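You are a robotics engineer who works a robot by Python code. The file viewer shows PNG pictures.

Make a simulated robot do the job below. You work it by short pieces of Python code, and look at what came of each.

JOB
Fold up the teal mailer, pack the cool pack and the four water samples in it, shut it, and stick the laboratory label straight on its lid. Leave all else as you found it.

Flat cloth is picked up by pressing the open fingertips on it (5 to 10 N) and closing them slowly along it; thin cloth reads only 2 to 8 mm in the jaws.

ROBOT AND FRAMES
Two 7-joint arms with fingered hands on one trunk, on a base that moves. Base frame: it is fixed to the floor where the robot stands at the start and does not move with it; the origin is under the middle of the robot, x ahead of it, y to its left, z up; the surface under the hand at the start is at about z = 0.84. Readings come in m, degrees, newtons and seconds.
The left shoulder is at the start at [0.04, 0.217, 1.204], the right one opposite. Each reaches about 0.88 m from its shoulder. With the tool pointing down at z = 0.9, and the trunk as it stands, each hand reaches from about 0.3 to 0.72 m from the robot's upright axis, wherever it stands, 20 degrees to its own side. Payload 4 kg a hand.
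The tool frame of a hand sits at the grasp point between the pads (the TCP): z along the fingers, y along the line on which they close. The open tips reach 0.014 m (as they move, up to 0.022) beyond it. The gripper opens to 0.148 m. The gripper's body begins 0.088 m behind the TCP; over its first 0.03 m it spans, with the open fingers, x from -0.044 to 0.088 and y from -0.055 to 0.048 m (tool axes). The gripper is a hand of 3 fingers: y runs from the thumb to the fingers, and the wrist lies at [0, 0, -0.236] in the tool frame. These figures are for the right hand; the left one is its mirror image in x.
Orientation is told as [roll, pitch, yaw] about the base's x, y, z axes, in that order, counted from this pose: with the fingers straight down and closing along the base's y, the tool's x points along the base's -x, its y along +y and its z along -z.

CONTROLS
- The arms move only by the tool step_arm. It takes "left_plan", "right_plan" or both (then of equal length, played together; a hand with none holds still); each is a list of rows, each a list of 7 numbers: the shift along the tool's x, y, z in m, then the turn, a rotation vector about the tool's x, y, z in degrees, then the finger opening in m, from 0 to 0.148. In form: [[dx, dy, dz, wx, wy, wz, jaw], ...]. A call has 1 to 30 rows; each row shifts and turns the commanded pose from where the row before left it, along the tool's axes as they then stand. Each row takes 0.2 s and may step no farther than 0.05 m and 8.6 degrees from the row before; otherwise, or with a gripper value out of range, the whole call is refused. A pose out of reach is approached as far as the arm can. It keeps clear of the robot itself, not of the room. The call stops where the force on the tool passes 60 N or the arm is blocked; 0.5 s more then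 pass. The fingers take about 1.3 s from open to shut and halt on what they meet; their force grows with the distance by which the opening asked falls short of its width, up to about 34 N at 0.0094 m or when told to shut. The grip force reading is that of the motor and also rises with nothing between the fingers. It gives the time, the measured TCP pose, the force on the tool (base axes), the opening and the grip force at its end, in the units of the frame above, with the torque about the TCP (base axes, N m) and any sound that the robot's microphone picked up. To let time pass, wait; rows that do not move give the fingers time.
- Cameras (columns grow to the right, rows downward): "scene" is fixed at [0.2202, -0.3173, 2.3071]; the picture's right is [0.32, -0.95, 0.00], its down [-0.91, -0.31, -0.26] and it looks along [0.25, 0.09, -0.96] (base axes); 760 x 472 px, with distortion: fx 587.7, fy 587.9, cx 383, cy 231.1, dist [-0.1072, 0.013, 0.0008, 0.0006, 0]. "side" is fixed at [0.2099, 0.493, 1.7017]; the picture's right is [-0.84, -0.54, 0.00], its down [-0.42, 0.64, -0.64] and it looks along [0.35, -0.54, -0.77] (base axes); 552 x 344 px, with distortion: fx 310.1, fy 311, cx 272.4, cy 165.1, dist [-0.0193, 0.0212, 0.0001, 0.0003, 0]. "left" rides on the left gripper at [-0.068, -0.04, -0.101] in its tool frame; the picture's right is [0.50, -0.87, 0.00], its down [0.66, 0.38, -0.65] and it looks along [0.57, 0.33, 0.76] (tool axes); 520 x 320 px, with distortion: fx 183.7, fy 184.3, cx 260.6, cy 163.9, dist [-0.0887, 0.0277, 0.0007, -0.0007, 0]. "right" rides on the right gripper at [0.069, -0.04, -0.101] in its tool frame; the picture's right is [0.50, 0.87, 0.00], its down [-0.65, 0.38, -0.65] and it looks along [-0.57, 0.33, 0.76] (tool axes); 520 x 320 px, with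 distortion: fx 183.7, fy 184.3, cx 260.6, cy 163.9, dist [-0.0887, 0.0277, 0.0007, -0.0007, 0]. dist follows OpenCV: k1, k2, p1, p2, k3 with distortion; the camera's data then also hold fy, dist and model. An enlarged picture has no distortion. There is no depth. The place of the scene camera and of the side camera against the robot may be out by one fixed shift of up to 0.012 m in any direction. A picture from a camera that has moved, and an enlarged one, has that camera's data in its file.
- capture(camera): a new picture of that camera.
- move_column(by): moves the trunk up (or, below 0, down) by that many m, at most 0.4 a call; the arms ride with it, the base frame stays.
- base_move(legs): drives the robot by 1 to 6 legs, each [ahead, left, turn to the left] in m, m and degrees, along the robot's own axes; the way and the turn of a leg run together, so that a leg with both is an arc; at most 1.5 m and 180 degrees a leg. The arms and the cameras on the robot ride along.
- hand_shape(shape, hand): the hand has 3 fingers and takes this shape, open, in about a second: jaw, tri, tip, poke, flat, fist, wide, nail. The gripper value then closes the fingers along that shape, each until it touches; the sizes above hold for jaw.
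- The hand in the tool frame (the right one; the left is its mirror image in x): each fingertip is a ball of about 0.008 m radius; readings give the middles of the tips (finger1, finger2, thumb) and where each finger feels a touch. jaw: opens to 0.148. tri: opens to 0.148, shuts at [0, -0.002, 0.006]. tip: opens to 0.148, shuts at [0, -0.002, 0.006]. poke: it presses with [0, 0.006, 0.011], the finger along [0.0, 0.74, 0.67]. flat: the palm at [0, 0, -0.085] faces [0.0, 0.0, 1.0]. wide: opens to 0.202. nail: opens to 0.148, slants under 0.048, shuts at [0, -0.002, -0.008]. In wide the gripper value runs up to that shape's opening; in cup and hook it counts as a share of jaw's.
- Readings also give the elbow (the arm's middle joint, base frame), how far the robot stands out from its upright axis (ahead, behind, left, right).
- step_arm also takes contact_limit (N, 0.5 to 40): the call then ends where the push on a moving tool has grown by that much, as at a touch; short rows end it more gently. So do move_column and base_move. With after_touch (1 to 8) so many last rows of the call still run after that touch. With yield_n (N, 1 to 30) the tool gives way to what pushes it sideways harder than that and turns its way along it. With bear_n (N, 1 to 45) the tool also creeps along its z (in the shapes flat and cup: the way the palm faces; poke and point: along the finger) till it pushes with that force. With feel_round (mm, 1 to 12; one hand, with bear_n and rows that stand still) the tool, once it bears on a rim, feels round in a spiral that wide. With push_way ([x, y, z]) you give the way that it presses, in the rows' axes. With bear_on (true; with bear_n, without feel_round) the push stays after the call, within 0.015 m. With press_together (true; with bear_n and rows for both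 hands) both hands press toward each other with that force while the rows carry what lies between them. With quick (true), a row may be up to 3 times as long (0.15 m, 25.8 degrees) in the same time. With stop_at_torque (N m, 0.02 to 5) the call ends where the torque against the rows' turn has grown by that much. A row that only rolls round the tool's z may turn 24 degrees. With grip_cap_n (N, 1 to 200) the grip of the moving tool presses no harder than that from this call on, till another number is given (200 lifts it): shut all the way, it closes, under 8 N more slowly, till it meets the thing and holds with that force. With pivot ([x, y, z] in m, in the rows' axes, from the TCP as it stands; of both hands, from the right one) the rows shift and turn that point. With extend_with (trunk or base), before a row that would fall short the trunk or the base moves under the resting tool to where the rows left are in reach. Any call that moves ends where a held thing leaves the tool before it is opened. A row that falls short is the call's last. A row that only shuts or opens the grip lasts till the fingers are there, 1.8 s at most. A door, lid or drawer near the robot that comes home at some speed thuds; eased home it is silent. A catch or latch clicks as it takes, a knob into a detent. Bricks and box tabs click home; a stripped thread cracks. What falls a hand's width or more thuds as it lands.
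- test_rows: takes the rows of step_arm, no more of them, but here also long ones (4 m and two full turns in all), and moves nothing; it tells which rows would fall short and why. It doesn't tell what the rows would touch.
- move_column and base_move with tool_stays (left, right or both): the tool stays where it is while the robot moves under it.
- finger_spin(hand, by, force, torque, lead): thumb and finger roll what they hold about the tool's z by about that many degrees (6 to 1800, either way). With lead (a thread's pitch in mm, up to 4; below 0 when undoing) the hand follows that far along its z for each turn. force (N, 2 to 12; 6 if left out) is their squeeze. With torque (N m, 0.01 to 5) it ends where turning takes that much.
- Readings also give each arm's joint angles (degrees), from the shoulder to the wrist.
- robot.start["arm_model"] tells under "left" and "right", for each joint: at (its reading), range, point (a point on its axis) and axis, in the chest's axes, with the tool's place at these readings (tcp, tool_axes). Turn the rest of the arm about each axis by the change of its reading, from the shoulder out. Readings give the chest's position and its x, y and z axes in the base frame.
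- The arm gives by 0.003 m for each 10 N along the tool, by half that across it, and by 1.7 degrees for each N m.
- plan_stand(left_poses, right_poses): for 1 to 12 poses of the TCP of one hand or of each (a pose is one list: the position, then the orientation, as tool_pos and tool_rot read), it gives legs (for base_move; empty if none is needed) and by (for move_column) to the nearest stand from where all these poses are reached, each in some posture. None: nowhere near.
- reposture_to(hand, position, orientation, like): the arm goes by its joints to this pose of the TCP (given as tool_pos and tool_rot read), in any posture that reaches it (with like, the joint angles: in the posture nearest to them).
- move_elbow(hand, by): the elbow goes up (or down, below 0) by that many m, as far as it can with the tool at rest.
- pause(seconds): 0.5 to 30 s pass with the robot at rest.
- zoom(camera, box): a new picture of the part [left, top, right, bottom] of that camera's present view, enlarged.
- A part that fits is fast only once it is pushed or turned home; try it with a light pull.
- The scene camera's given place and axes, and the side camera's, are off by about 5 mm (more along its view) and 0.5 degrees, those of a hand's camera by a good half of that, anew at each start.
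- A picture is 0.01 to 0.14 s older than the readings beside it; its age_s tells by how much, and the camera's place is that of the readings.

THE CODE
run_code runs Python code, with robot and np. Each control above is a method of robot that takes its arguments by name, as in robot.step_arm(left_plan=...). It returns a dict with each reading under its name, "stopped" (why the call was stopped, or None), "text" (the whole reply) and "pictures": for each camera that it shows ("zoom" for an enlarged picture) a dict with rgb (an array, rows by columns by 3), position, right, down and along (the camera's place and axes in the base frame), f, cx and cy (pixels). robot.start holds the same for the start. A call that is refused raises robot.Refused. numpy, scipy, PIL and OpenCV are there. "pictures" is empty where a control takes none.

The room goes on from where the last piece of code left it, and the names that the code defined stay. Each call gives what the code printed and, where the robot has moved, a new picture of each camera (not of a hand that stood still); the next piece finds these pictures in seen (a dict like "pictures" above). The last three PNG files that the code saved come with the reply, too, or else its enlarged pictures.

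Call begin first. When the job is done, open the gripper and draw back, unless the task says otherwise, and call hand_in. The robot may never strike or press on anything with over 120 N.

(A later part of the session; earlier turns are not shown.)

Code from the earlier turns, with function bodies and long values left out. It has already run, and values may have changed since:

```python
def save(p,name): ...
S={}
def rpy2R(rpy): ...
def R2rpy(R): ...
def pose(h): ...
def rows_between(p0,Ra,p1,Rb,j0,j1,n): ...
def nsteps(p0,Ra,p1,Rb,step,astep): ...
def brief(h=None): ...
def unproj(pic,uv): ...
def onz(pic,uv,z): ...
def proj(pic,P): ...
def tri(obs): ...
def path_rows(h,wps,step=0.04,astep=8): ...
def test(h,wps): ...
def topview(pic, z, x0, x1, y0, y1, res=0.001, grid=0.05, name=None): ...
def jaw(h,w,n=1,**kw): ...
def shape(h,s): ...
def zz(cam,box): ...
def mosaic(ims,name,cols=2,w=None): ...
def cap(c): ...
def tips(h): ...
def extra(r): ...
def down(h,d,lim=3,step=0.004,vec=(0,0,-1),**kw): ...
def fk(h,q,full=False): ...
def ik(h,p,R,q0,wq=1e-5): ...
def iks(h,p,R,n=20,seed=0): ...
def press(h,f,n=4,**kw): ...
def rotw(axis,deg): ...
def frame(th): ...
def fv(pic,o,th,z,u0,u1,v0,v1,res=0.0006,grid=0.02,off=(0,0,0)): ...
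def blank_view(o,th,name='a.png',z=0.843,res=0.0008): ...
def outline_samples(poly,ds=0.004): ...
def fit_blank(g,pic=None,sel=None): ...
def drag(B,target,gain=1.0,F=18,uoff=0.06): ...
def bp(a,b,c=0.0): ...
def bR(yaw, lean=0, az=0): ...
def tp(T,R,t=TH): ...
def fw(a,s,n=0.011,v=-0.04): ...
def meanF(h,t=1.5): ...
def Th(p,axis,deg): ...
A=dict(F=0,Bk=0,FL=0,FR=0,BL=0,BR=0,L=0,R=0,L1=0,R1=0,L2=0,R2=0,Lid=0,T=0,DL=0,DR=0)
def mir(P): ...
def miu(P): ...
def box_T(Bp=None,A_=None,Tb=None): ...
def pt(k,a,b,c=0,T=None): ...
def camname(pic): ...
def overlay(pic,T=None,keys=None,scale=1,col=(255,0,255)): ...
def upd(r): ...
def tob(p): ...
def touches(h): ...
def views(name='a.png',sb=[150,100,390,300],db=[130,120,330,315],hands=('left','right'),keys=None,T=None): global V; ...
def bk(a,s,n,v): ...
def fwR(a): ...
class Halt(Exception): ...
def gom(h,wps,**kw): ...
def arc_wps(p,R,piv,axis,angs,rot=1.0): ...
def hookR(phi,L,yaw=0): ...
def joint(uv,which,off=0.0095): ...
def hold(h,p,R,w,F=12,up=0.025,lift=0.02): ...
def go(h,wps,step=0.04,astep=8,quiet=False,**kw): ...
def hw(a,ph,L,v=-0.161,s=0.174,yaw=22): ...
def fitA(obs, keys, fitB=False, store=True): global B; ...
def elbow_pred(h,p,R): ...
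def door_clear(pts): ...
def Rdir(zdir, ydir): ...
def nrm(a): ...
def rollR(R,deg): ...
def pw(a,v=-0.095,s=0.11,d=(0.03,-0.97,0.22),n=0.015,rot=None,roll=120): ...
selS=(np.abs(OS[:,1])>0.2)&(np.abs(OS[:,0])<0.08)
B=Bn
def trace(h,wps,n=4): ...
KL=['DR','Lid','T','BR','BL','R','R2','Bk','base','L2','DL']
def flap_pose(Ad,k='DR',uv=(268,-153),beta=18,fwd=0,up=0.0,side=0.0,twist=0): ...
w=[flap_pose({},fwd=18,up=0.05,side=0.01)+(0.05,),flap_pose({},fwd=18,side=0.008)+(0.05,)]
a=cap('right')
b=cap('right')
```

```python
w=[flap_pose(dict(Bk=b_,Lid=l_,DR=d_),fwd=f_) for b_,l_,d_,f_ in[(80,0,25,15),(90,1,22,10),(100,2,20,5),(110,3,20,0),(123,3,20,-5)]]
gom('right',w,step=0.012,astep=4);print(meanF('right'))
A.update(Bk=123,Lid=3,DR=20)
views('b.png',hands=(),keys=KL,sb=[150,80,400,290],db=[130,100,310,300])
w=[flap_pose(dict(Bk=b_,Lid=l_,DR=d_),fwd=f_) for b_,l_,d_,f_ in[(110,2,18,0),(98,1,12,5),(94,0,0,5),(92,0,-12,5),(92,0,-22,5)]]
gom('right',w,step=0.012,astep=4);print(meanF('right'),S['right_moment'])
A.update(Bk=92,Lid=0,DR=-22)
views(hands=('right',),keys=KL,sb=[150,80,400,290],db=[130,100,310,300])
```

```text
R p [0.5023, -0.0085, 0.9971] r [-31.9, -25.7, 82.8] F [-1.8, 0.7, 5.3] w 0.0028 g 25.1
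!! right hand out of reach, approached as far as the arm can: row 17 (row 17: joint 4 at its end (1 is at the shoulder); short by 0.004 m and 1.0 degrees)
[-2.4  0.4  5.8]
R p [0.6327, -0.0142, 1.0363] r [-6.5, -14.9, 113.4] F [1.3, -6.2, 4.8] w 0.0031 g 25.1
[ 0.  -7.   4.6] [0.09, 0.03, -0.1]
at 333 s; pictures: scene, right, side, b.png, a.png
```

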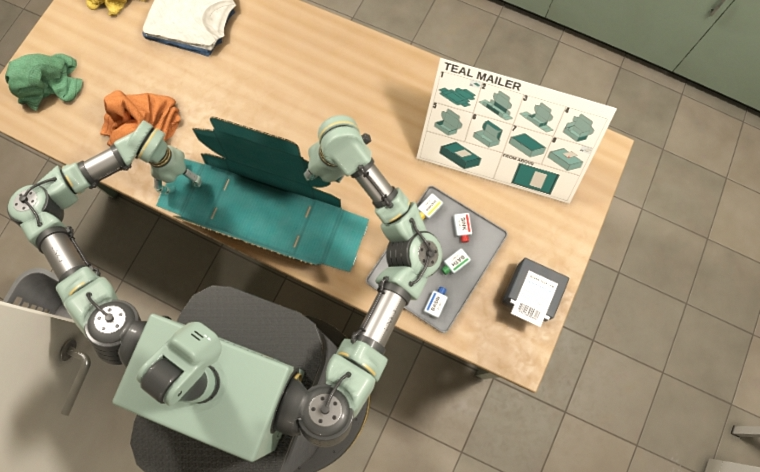

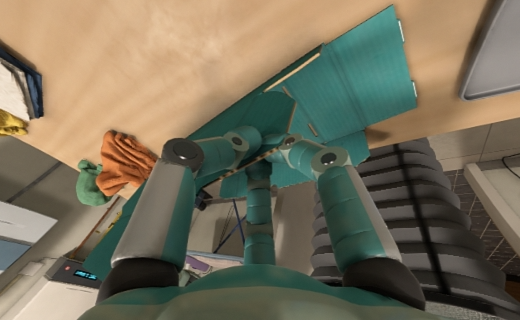

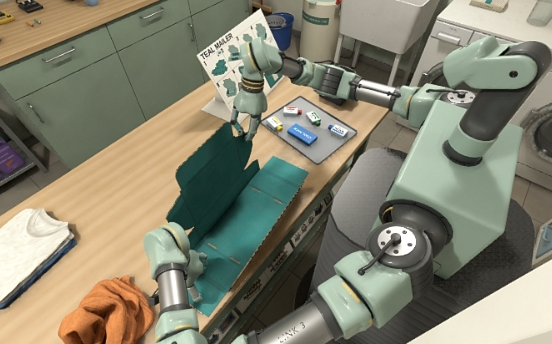

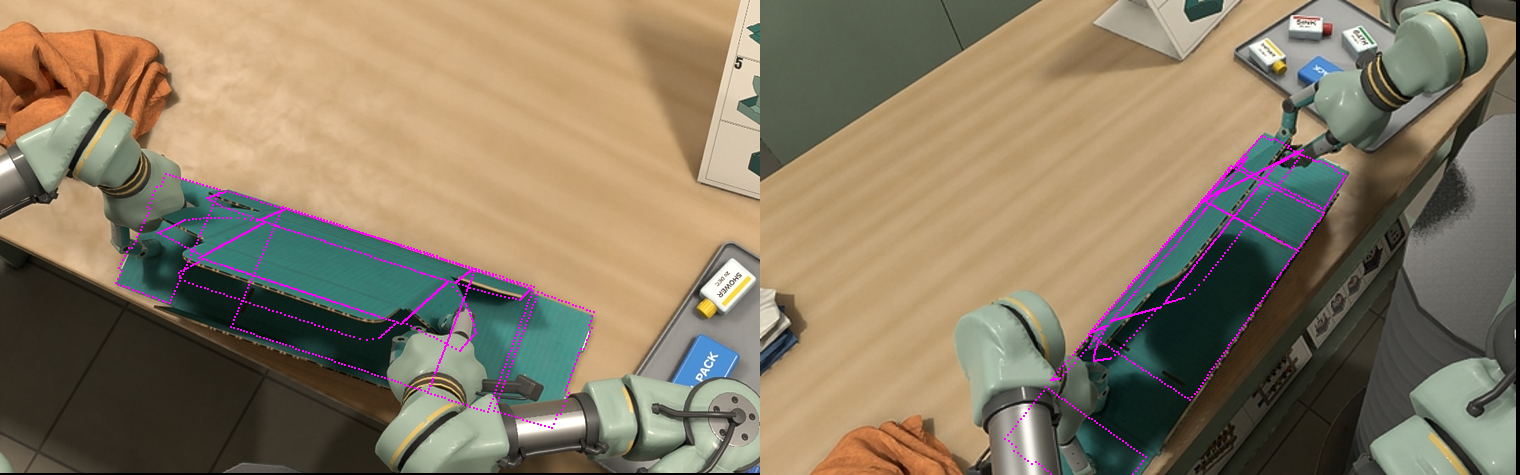

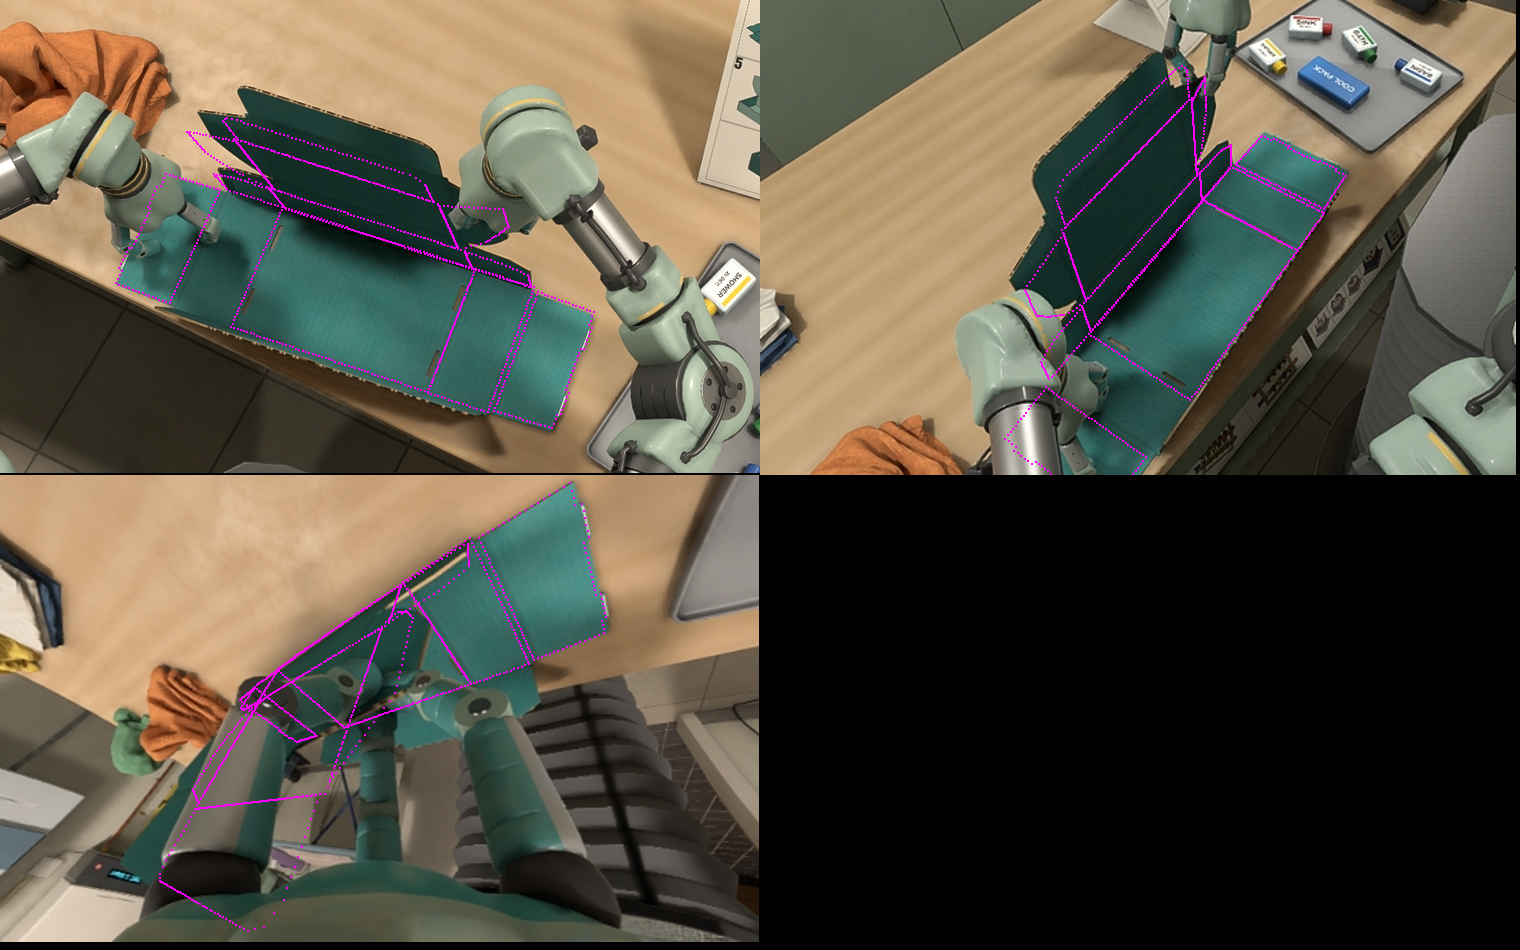

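```python
p1,_=flap_pose(dict(Bk=91,Lid=-3,DR=-8),uv=(271,-156),fwd=5);_,R1=flap_pose(dict(Bk=91,Lid=-3,DR=-36),fwd=5)
gom('right',[(p1,R1)],step=0.004,astep=3);print(meanF('right'),S['right_moment'])
a=cap('right')
p1,_=flap_pose(dict(Bk=91,Lid=-4,DR=-2),uv=(271,-156),fwd=5,side=0.004);_,R1=flap_pose(dict(Bk=91,Lid=-3,DR=-10),fwd=5)
gom('right',[(p1,R1,0.045,8)])
gom('right',[(p1+[0,-0.03,0.05],),(bp(0.03,-0.28,0.22),bR(60,10,-90))],step=0.02)
A.update(Bk=90,Lid=-5,DR=0)
views(hands=('right',),keys=KL,sb=[150,80,400,290],db=[130,100,310,300]);save(a,'b.png')
```

```text
R p [0.634, -0.0136, 1.0378] r [-2.7, -16.2, 127.6] F [1.0, -4.4, 2.7] w 0.0031 g 25.0
[ 0.6 -4.   3.5] [0.12, -0.04, -0.07]
R p [0.6234, -0.0105, 1.0372] r [-3.1, -17.3, 101.4] F [-0.5, -1.1, -0.2] w 0.0455 g 0.1
R p [0.5757, -0.1365, 1.0639] r [5.4, -8.6, 59.6] F [-0.6, 0.4, -0.3] w 0.0456 g 0.0
at 342 s; pictures: scene, right, side, a.png, b.png
```

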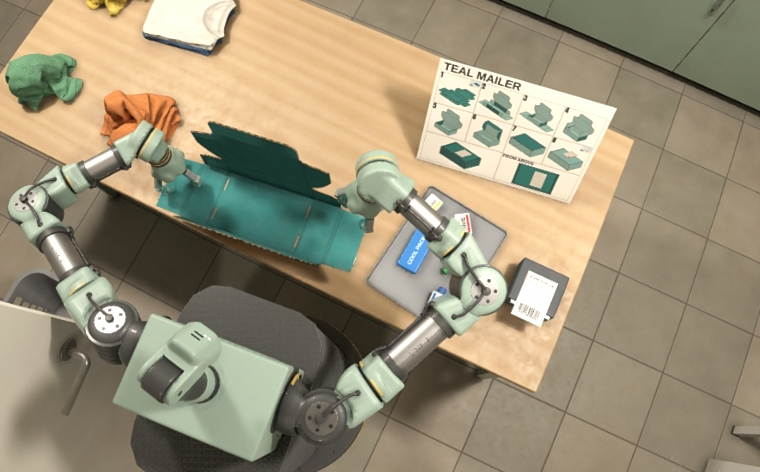

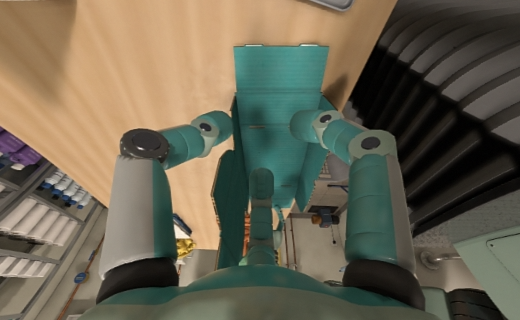

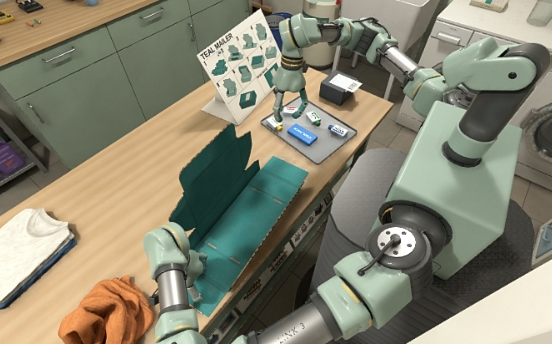

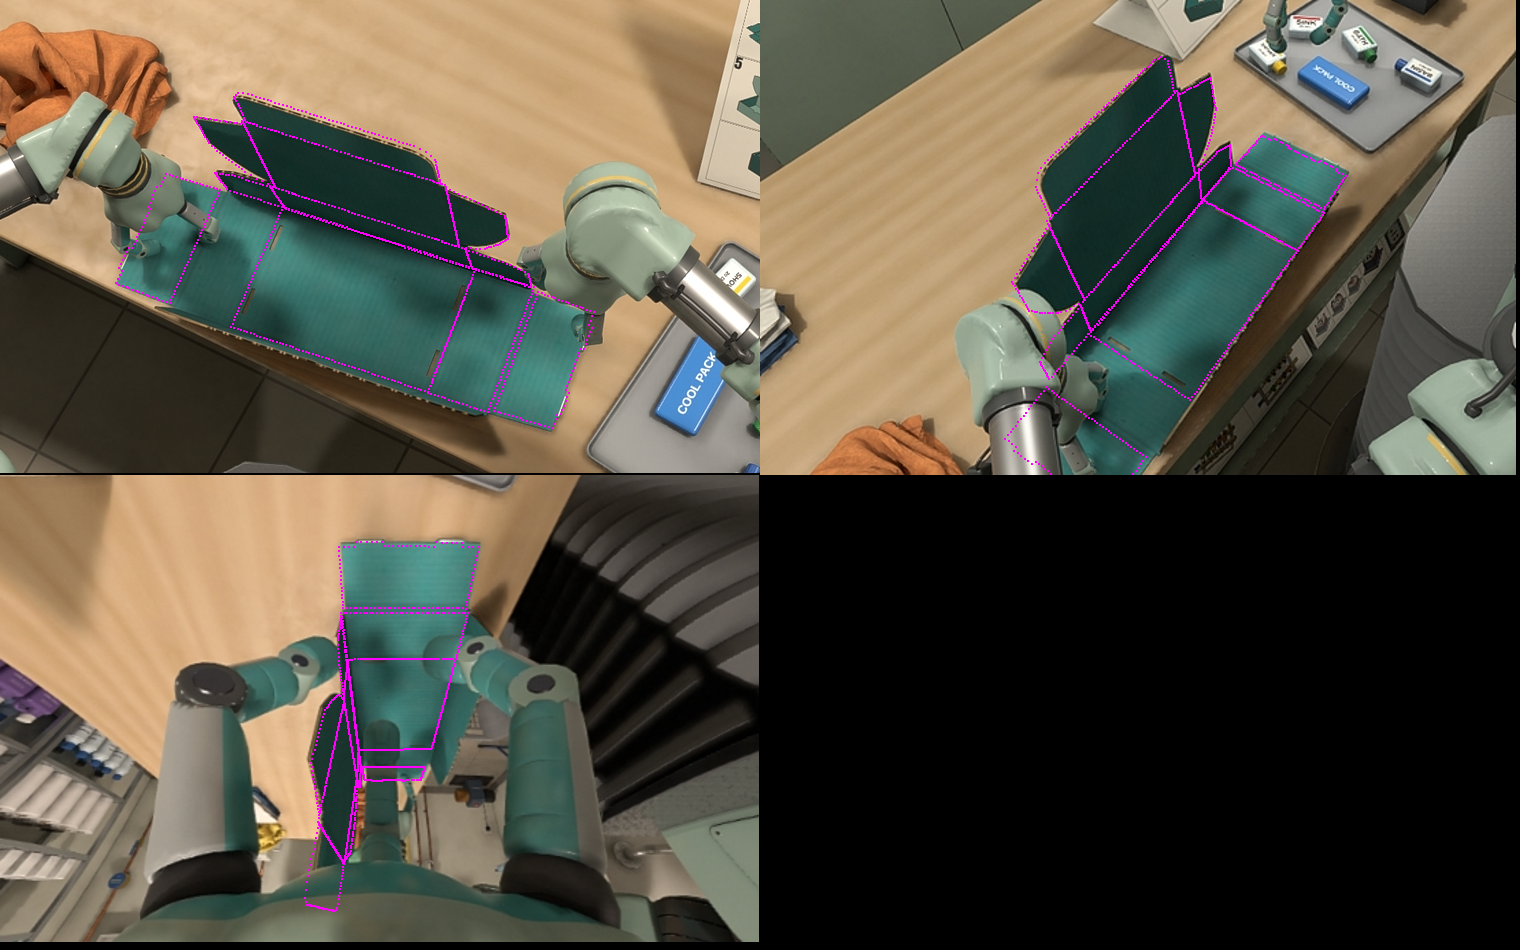

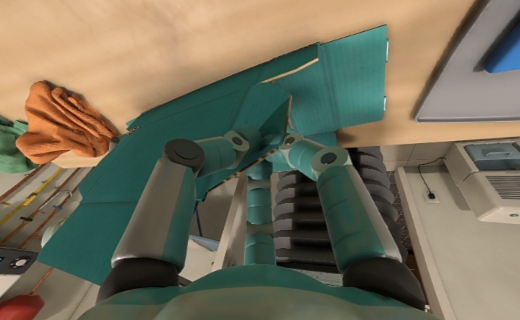

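```python
A.update(Bk=90,Lid=-4,DR=0,F=79)
jaw('right',0.148,2,grip_cap_n=200);print(S['right_fingertips'])
F2=np.array([-0.071,0.041,0.006])
Rs=bR(60,6,90)
def fw(a,s,n=0.011,v=-0.04):
    a=np.radians(a);return bp(-0.0795-s*np.cos(a)-n*np.sin(a),v,-0.0015+s*np.sin(a)-n*np.cos(a))
w=[tp(bp(-0.06,-0.10,0.16),Rs,F2),tp(bp(-0.112,0.05,0.12),Rs,F2),tp(bp(-0.112,0.05,0.058),Rs,F2)]
w2=[tp(fw(a,0.06,v=0.05),Rs,F2) for a in(80,95,110,124)]
test('right',w+w2)
gom('right',w[:2]);gom('right',w[2:],step=0.015,contact_limit=3)
gom('right',w2,step=0.006,contact_limit=8);print(meanF('right'),touches('right'),tob(tips('right')))
gom('right',w2[::-1][1:]+[w[2],w[1]],step=0.012)
A['F']=88
KF=['F','FL','FR','base','R','R2','BR','Bk']
views(hands=('right','left'),keys=KF,sb=[150,120,400,300],db=[130,120,330,320])
```

```text
[[0.0704, 0.0412, 0.0054], [-0.0705, 0.0414, 0.0058], [0.0006, -0.0826, 0.0058]]
every row is in reach
right fingertips at the last pose, as now bent (base frame): [[0.418, 0.069, 0.909], [0.487, 0.192, 0.896], [0.56, 0.07, 0.909]]
R p [0.433, 0.1092, 0.9771] r [-2.9, 5.5, 60.2] F [-0.2, -0.1, -0.7] w 0.1477 g 0.1
R p [0.43, 0.1139, 0.9155] r [-3.4, 5.2, 60.3] F [0.2, 0.0, 0.2] w 0.1477 g 0.0
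R p [0.4898, 0.1106, 0.9107] r [-2.7, 5.1, 61.0] F [-4.6, -1.1, 0.1] w 0.1473 g 0.1
[-3.9 -0.4  0. ] [None, [-49.5, 56.5, 47.1], None] [[-124.4  -73.3   66.5]
 [ -54.5   48.3   53.9]
 [  17.7  -73.1   66.2]]
R p [0.4323, 0.1108, 0.9759] r [-3.2, 5.2, 59.8] F [-0.2, 0.4, 0.3] w 0.1478 g 0.1
at 357 s; pictures: scene, right, side, a.png
```

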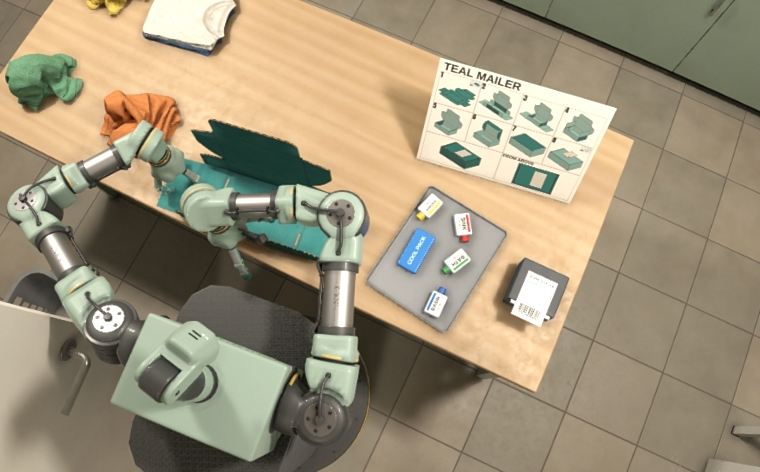

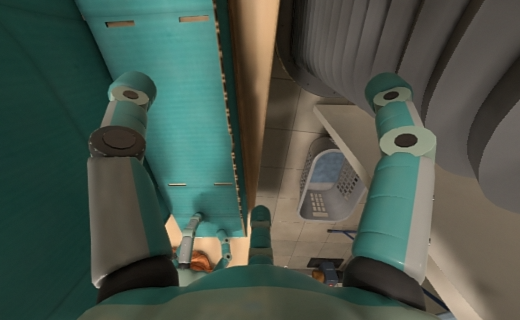

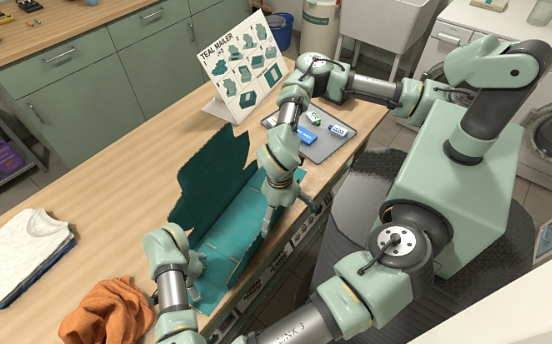

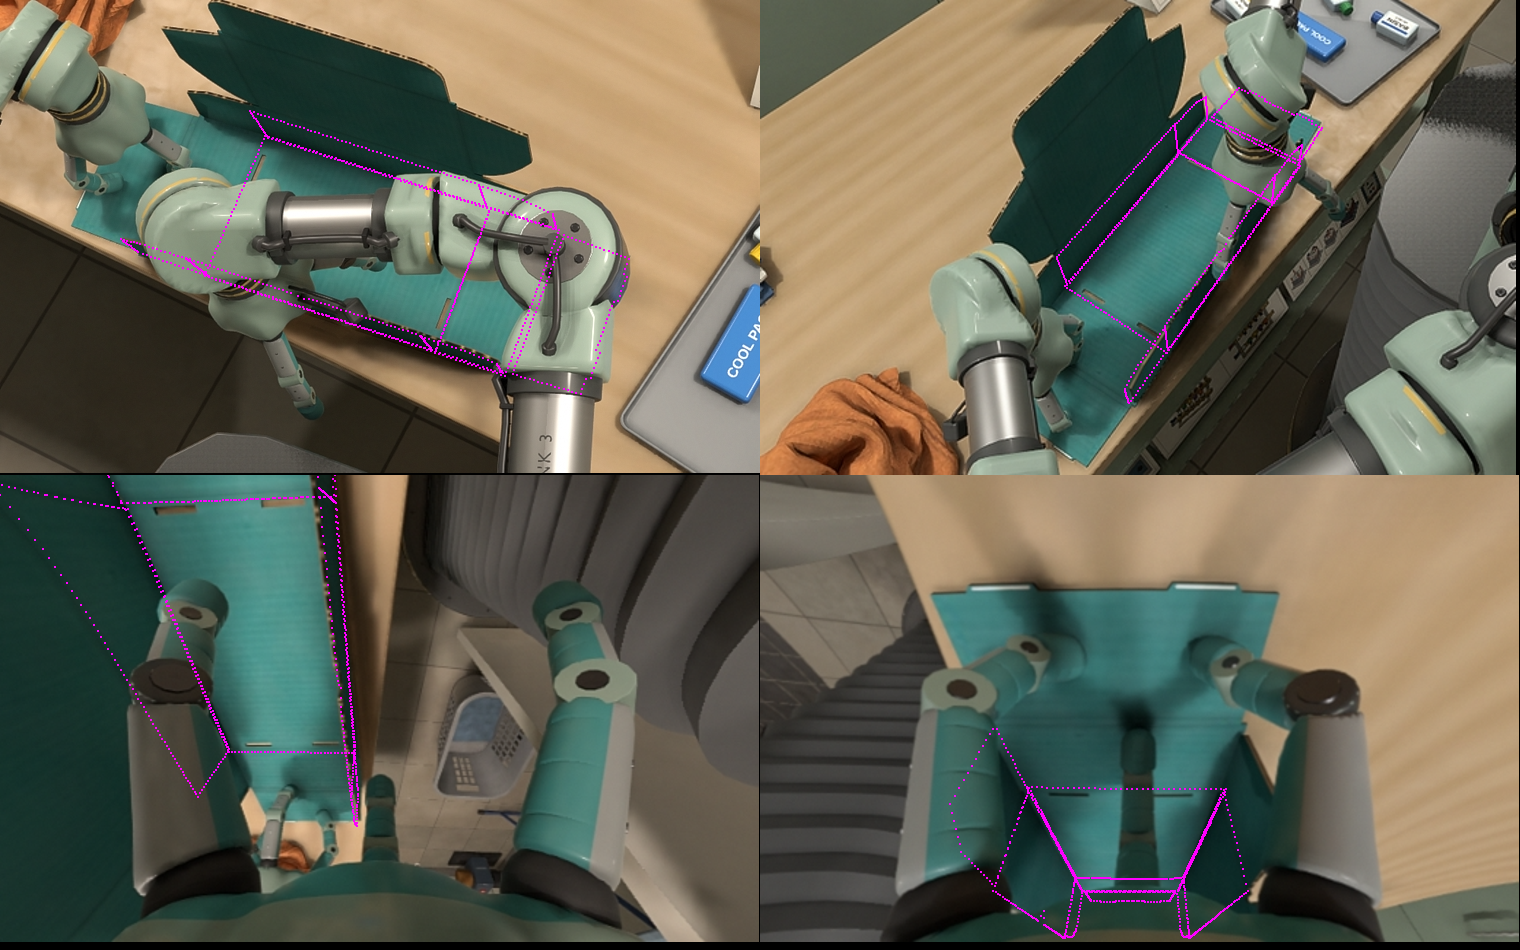

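```python
A['F']=91
def ear(e,su,sv,r=0.06,n=0.012,z=0.04):
    e=np.radians(e)
    a=-0.0795+r*np.sin(e)-n*np.cos(e); b=0.1205+r*np.cos(e)+n*np.sin(e)
    return bp(a*(-su),b*sv,z)   # su=-1 front, +1 back; sv=+1 left, -1 right
w=[tp(bp(-0.112,-0.18,0.11),Rs,F2),tp(bp(-0.105,-0.182,0.04),Rs,F2)]
w2=[tp(ear(e,-1,-1),Rs,F2) for e in(0,15,30,45,60,75,90,105,122)]
test('right',w+w2)
gom('right',w[:1]);gom('right',w[1:],step=0.015,contact_limit=3)
gom('right',w2,step=0.008,contact_limit=6);print(meanF('right'),touches('right'),tob(tips('right'))[1])
a=cap('right')
gom('right',[w2[-2],w2[-3],w2[-4],tp(ear(72,-1,-1,z=0.11),Rs,F2)],step=0.012)
A['FR']=90
views(hands=('right',),keys=KF,sb=[250,150,400,290],db=[200,130,330,250]);save(a,'b.png')
```

```text
every row is in reach
right fingertips at the last pose, as now bent (base frame): [[0.451, -0.078, 0.898], [0.521, 0.045, 0.885], [0.593, -0.077, 0.897]]
R p [0.4328, -0.1181, 0.9701] r [-3.0, 5.3, 59.8] F [0.0, -0.2, 0.1] w 0.1478 g 0.1
R p [0.4405, -0.1189, 0.8966] r [-2.8, 5.3, 60.3] F [-0.3, 1.0, -1.2] w 0.1478 g 0.1
R p [0.522, -0.0392, 0.898] r [-2.8, 5.4, 60.3] F [-0.1, -1.8, 0.3] w 0.1478 g 0.1
[ 0.8 -1.4  0. ] [None, [-27.8, -91.9, 42.2], None] [ -22.8 -101.    40.6]
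R p [0.5212, -0.0867, 0.9688] r [-3.2, 4.8, 60.5] F [1.0, 1.0, -0.5] w 0.1478 g 0.0
at 374 s; pictures: scene, right, side, a.png, b.png
```

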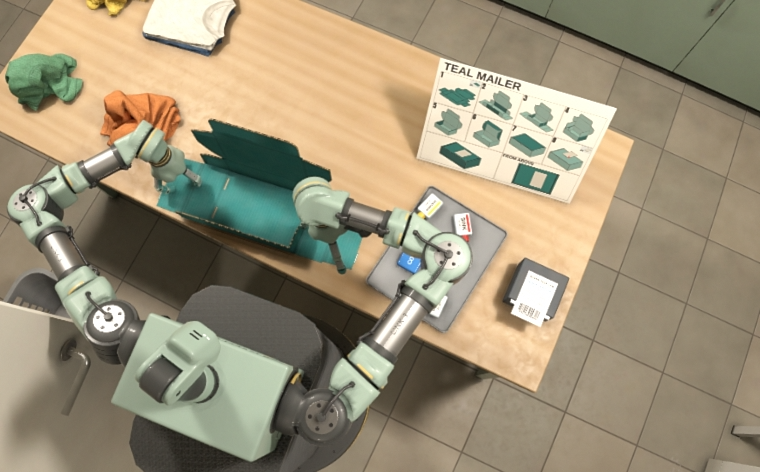

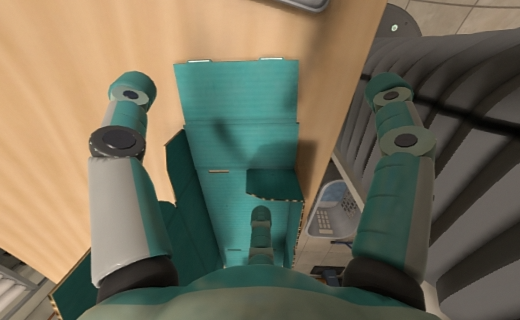

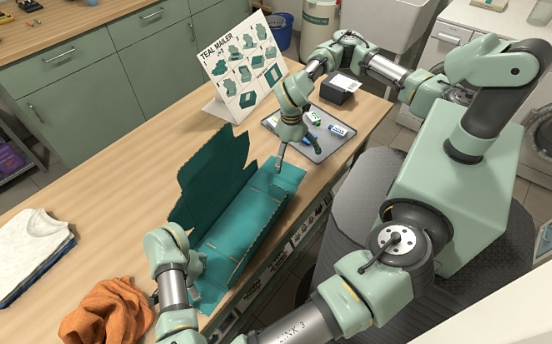

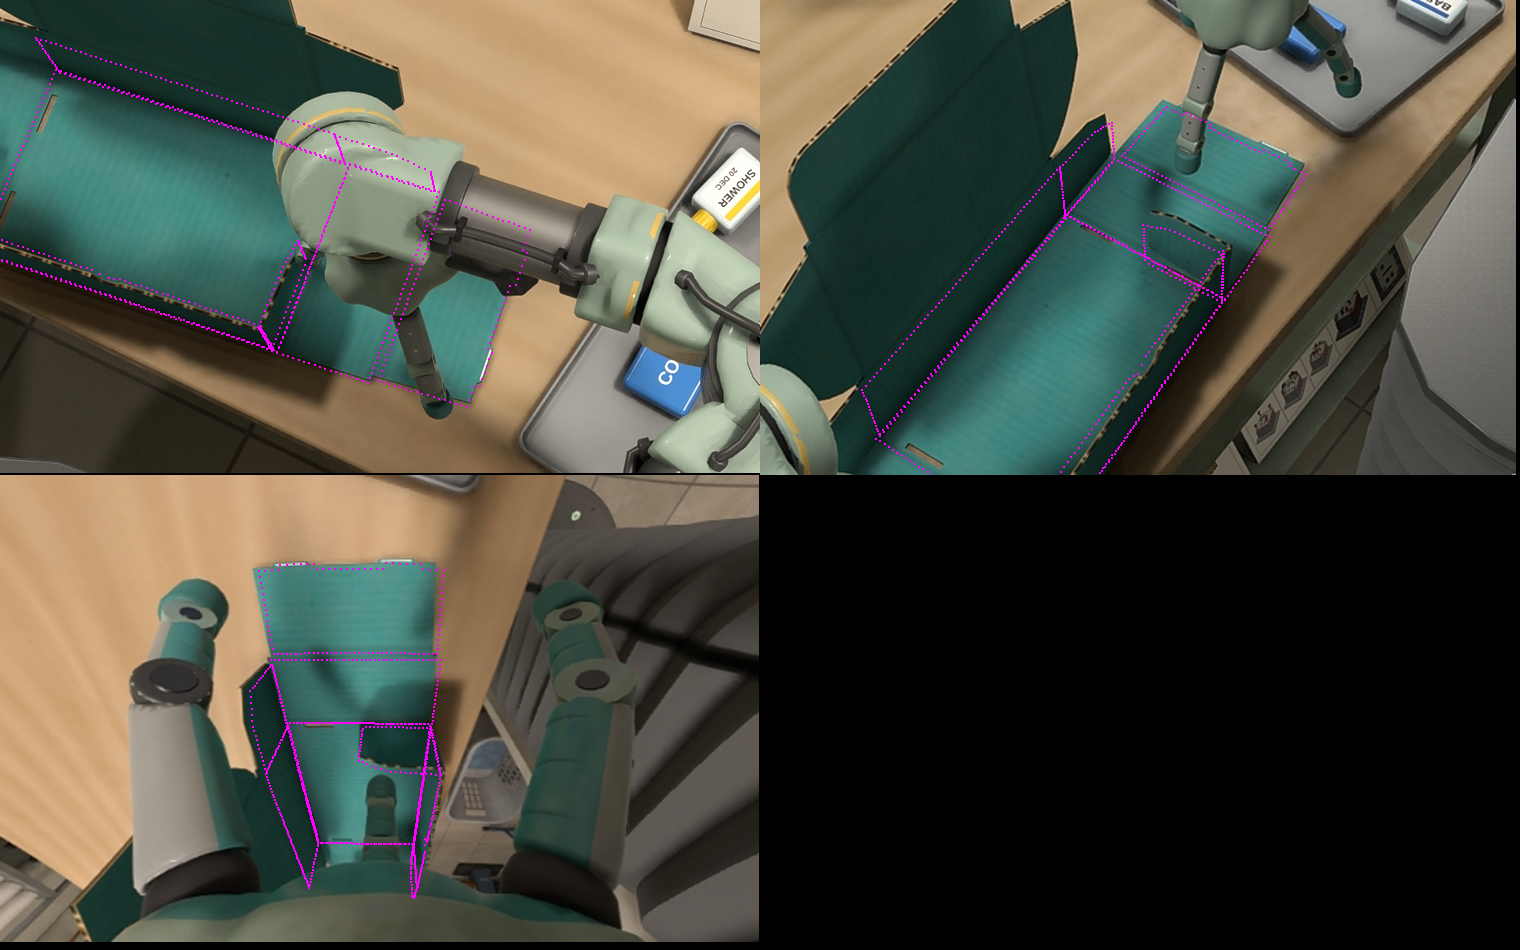

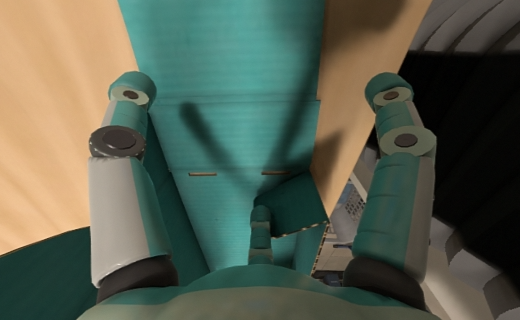

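```python
Bn,s=fit_blank(B,sel=selS);print(B,Bn,s);B=Bn
A.update(F=87,FR=87,Bk=88)
Rs=bR(55,5,90)
w=[tp(bp(0.0,-0.225,0.11),Rs,F2),tp(bp(0.105,-0.225,0.10),Rs,F2),tp(bp(0.105,-0.215,0.04),Rs,F2),tp(bp(0.105,-0.184,0.032),Rs,F2)]
w2=[tp(ear(e,1,-1,r=r_,z=0.03),Rs,F2) for e,r_ in[(0,0.063),(15,0.062),(30,0.06),(45,0.058),(60,0.056),(75,0.055),(90,0.055),(105,0.06),(124,0.066)]]
test('right',w+w2)
gom('right',w[:2]);gom('right',w[2:],step=0.015,contact_limit=3)
gom('right',w2,step=0.008,contact_limit=6);print(meanF('right'),touches('right'),tob(tips('right'))[1])
a=cap('right')
gom('right',[tp(ear(e,1,-1,r=0.066,z=0.03),Rs,F2) for e in(105,90,75)]+[tp(bp(0.0,-0.16,0.10),Rs,F2),tp(bp(0.0,-0.22,0.12),Rs,F2)],step=0.012)
A['BR']=90
views(hands=('right',),keys=KF,sb=[250,150,400,290],db=[200,130,330,250]);save(a,'b.png')
```

```text
[0.544  0.1428 0.3682] [0.546  0.1428 0.9123] 0.54
every row is in reach
right fingertips at the last pose, as now bent (base frame): [[0.484, -0.069, 0.882], [0.564, 0.048, 0.871], [0.626, -0.08, 0.883]]
R p [0.6463, -0.1652, 0.9576] r [-2.7, 4.6, 55.9] F [0.1, 0.1, -0.7] w 0.1478 g 0.0
R p [0.649, -0.1179, 0.8871] r [-3.0, 3.9, 55.5] F [-1.0, 0.0, -0.1] w 0.1478 g 0.0
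R p [0.5575, -0.0309, 0.8859] r [-3.0, 3.9, 55.9] F [0.6, -1.7, -1.5] w 0.1469 g 0.1
[ 0.  -0.9 -0.2] [None, [20.5, -84.9, 32.9], None] [ 15.1 -93.1  30.2]
R p [0.547, -0.1582, 0.9751] r [-2.6, 4.2, 56.0] F [-0.8, 0.4, -0.7] w 0.1476 g 0.0
at 393 s; pictures: scene, right, side, a.png, b.png
```

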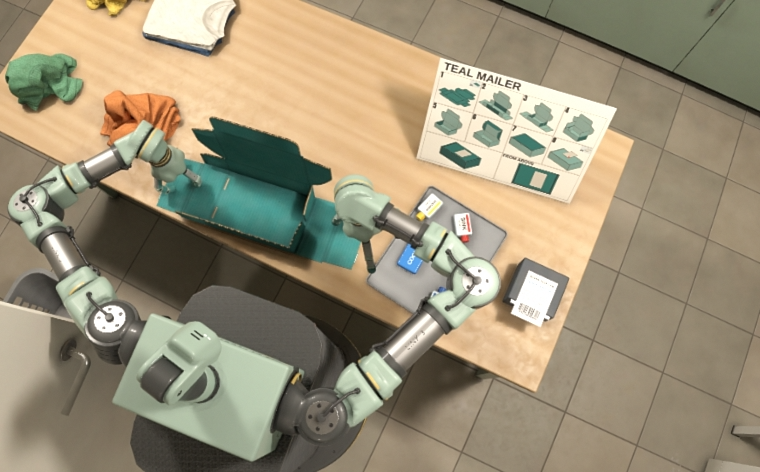

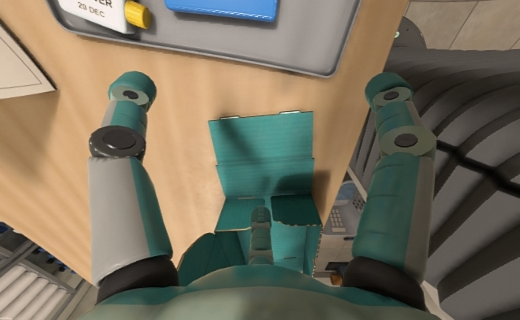

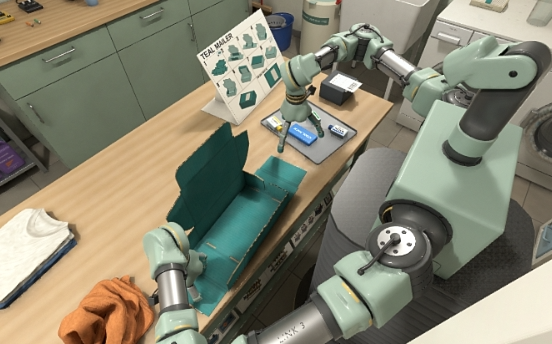

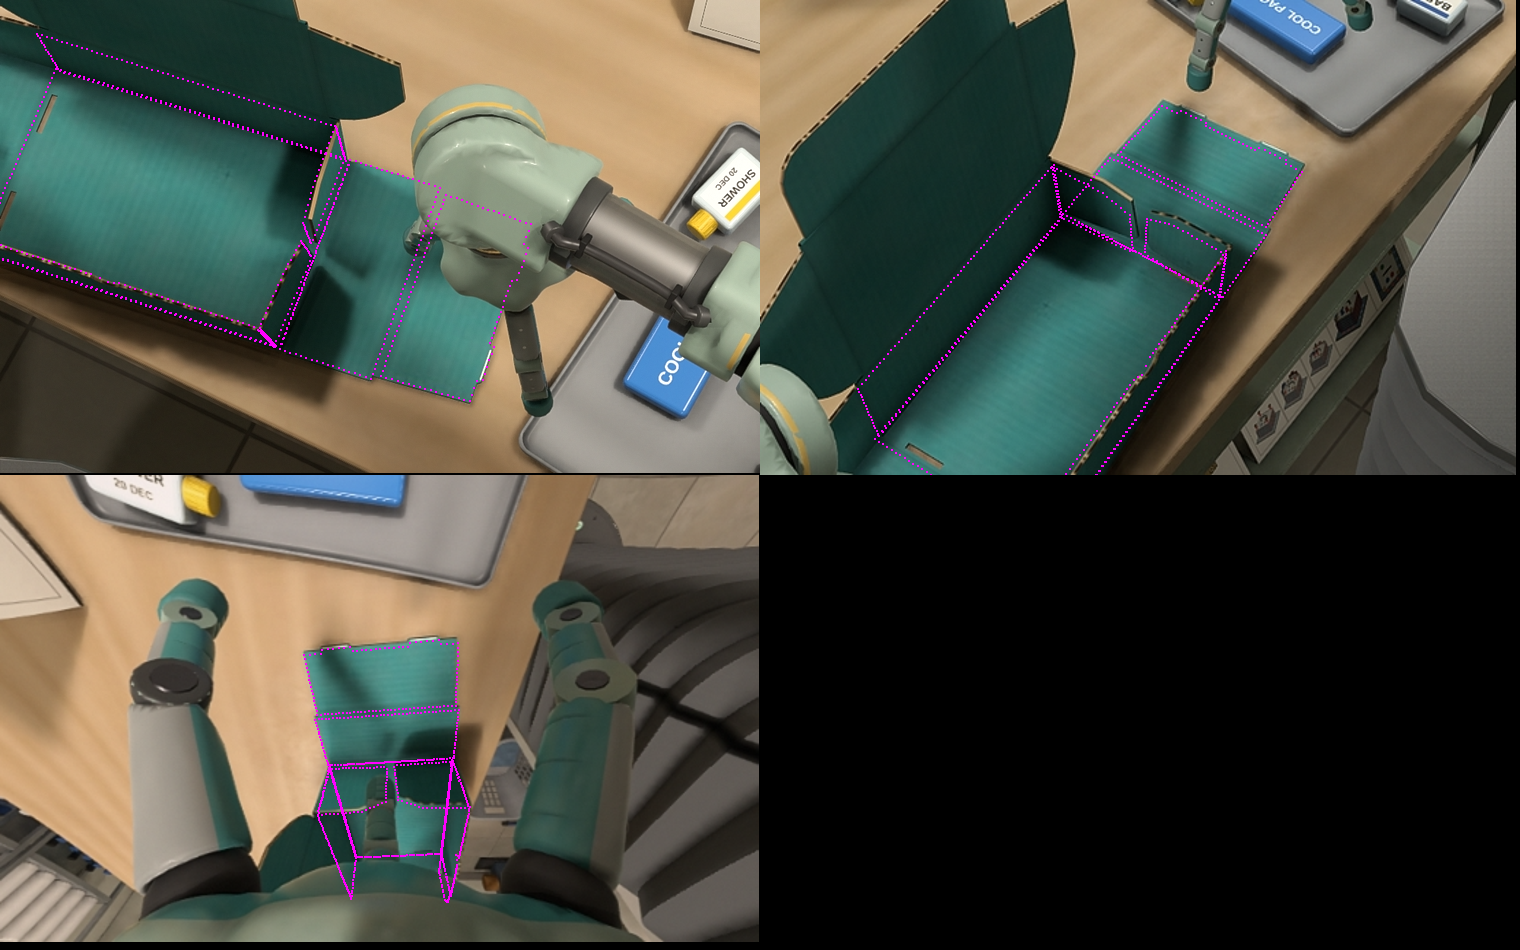

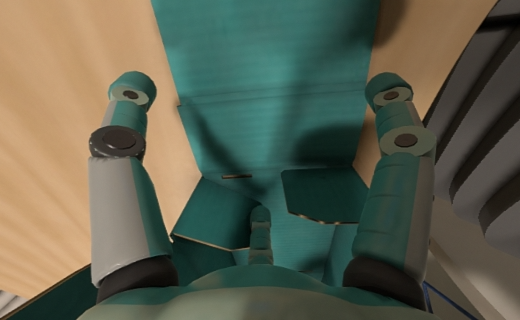

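```python
A.update(F=86.5,FR=86,BR=87,Bk=86.5,Lid=-3)
p,R=pose('left')
gom('left',[(p+[0,0,0.09],)])
G=pt('F',-137,30,-1.5)
Rp=bR(90)
def pinch_pose(P_,R): return np.array(P_)-R@np.array([0,-0.002,0.006])
gom('left',[(bp(-0.02,0.12,0.13),bR(100),0.055),(pinch_pose(G,Rp)+[-0.008,0,0.04],Rp,0.055)])
print(door_clear(fk('left',S['left_joint angles'],True)[2]))
gom('left',[(pinch_pose(G,Rp)+[-0.008,0,0],)],step=0.01,contact_limit=3)
a=cap('left')
gom('left',[(pinch_pose(G,Rp)+[-0.003,0,0],None,0.025,5)]);jaw('left',0.025,2)
gom('left',[(pinch_pose(G,Rp),None,0.012,4)])
jaw('left',0.0,1,grip_cap_n=18);brief('left');print(touches('left'))
gom('right',[(bp(-0.04,-0.29,0.13),bR(0))])
shape('right','poke')
Bn,s=fit_blank(B,sel=selS);print(B,Bn,s);B=Bn
views(hands=('left',),keys=KF+['L2'],sb=[150,120,400,300],db=[130,120,330,320]);save(a,'b.png')
```

```text
L p [0.5485, 0.3728, 0.9321] r [1.6, 3.3, 121.3] F [0.1, -0.1, -0.8] w 0.0545 g 0.1
L p [0.451, 0.169, 0.9451] r [0.2, -0.3, 90.9] F [-0.5, -0.7, 0.0] w 0.0546 g 0.1
0.1421507288951857
L p [0.4521, 0.1745, 0.9053] r [0.4, -0.3, 90.8] F [-0.6, -0.6, 0.6] w 0.0546 g 0.0
L p [0.4566, 0.1705, 0.9052] r [0.4, -0.3, 90.8] F [0.0, 0.4, 0.8] w 0.0244 g 0.1
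L p [0.4599, 0.173, 0.9057] r [0.4, -0.3, 90.8] F [-0.5, -0.5, -0.3] w 0.0163 g 17.4
L p [0.4604, 0.1732, 0.9055] r [0.4, -0.3, 90.8] F [-0.1, 0.0, 0.9] w 0.0155 g 17.5
[None, None, [-79.8, 32.1, 60.4]]
R p [0.5101, -0.1498, 0.9716] r [-0.2, -0.2, 0.8] F [-0.2, -0.1, -1.7] w 0.1476 g 0.0
[0.546  0.1428 0.9123] [0.548  0.1475 1.3875] 0.54
at 407 s; pictures: scene, right, left, side, a.png, b.png
```

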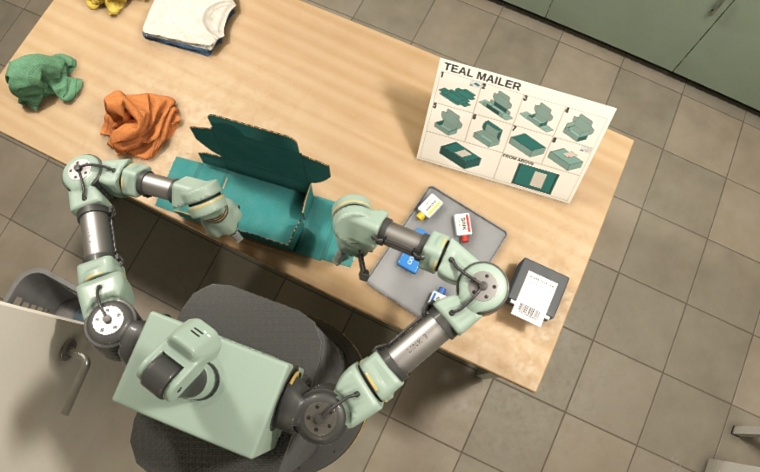

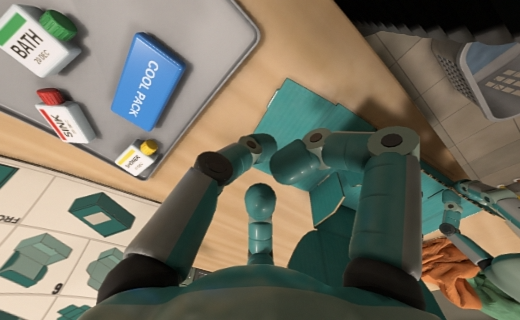

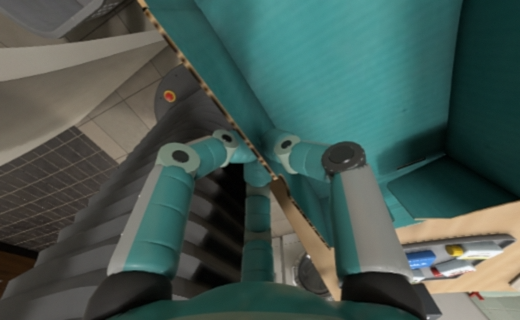

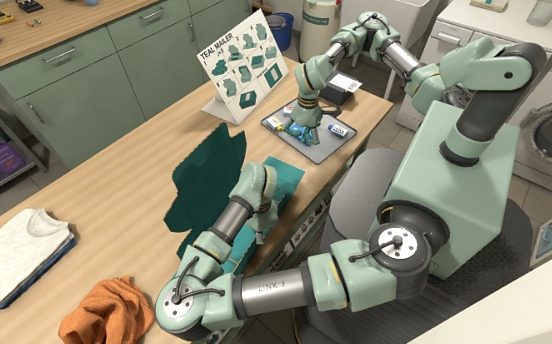

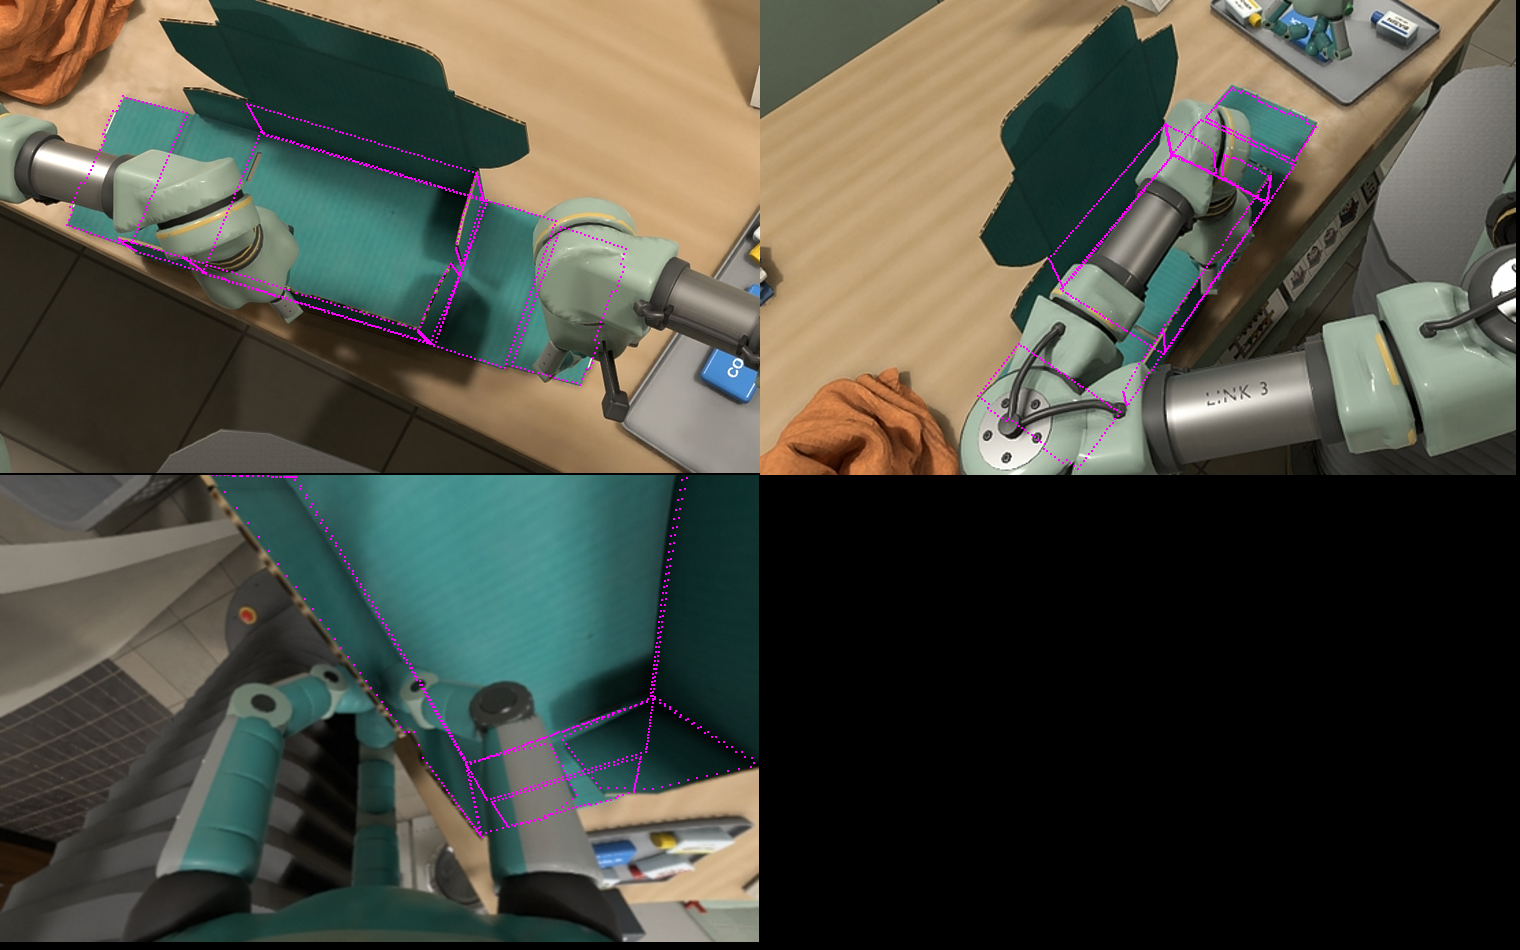

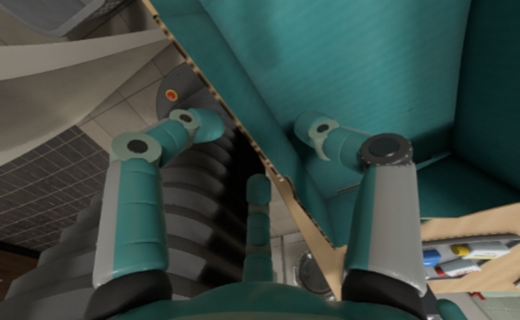

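```python
uu,vv=frame(B[2])
Rh=bR(-60,8,-150)
gom('right',[tp(bp(-0.096,-0.274,0.05),Rh)])
r=go('right',[tp(bp(-0.096,-0.274,0.004),Rh)],step=0.004,contact_limit=2.5);print(tob(tips('right')),touches('right'))
zt=tob(tips('right'))[2][2]/1000+0.0005
pL,RL=pose('left');piv=bp(0.0795,0,-0.003)
gom('left',arc_wps(pL,RL,piv,vv,[3,6,9]),step=0.006)
Tb=Th((79.5,0),(0,1,0),9)
views(hands=('right',),keys=KF+['L2'],sb=[250,150,400,290],db=[200,130,330,250],T=box_T(Tb=Tb))
```

```text
R p [0.4557, -0.1299, 0.8977] r [7.9, 0.0, -58.6] F [-0.1, 0.3, -0.2] w 0.0002 g 0.1
STOPPED: stopped in row 12 (right hand): the force on the tool changed by as much as was asked; the commanded pose now lies on the row's line, as far along as the tool got
R p [0.453, -0.1319, 0.8548] r [7.9, -0.1, -58.5] F [0.0, 0.1, -0.3] w 0.0002 g 0.0
[[-106.2 -260.6   45.7]
 [ -89.2 -289.5   44.6]
 [-100.6 -275.4    5.8]] [None, None, [-99.1, -274.6, -2.8]]
L p [0.4741, 0.1722, 0.9296] r [9.2, 0.1, 90.9] F [-0.1, -0.1, -0.4] w 0.0132 g 17.8
at 414 s; pictures: scene, right, left, side, a.png
```

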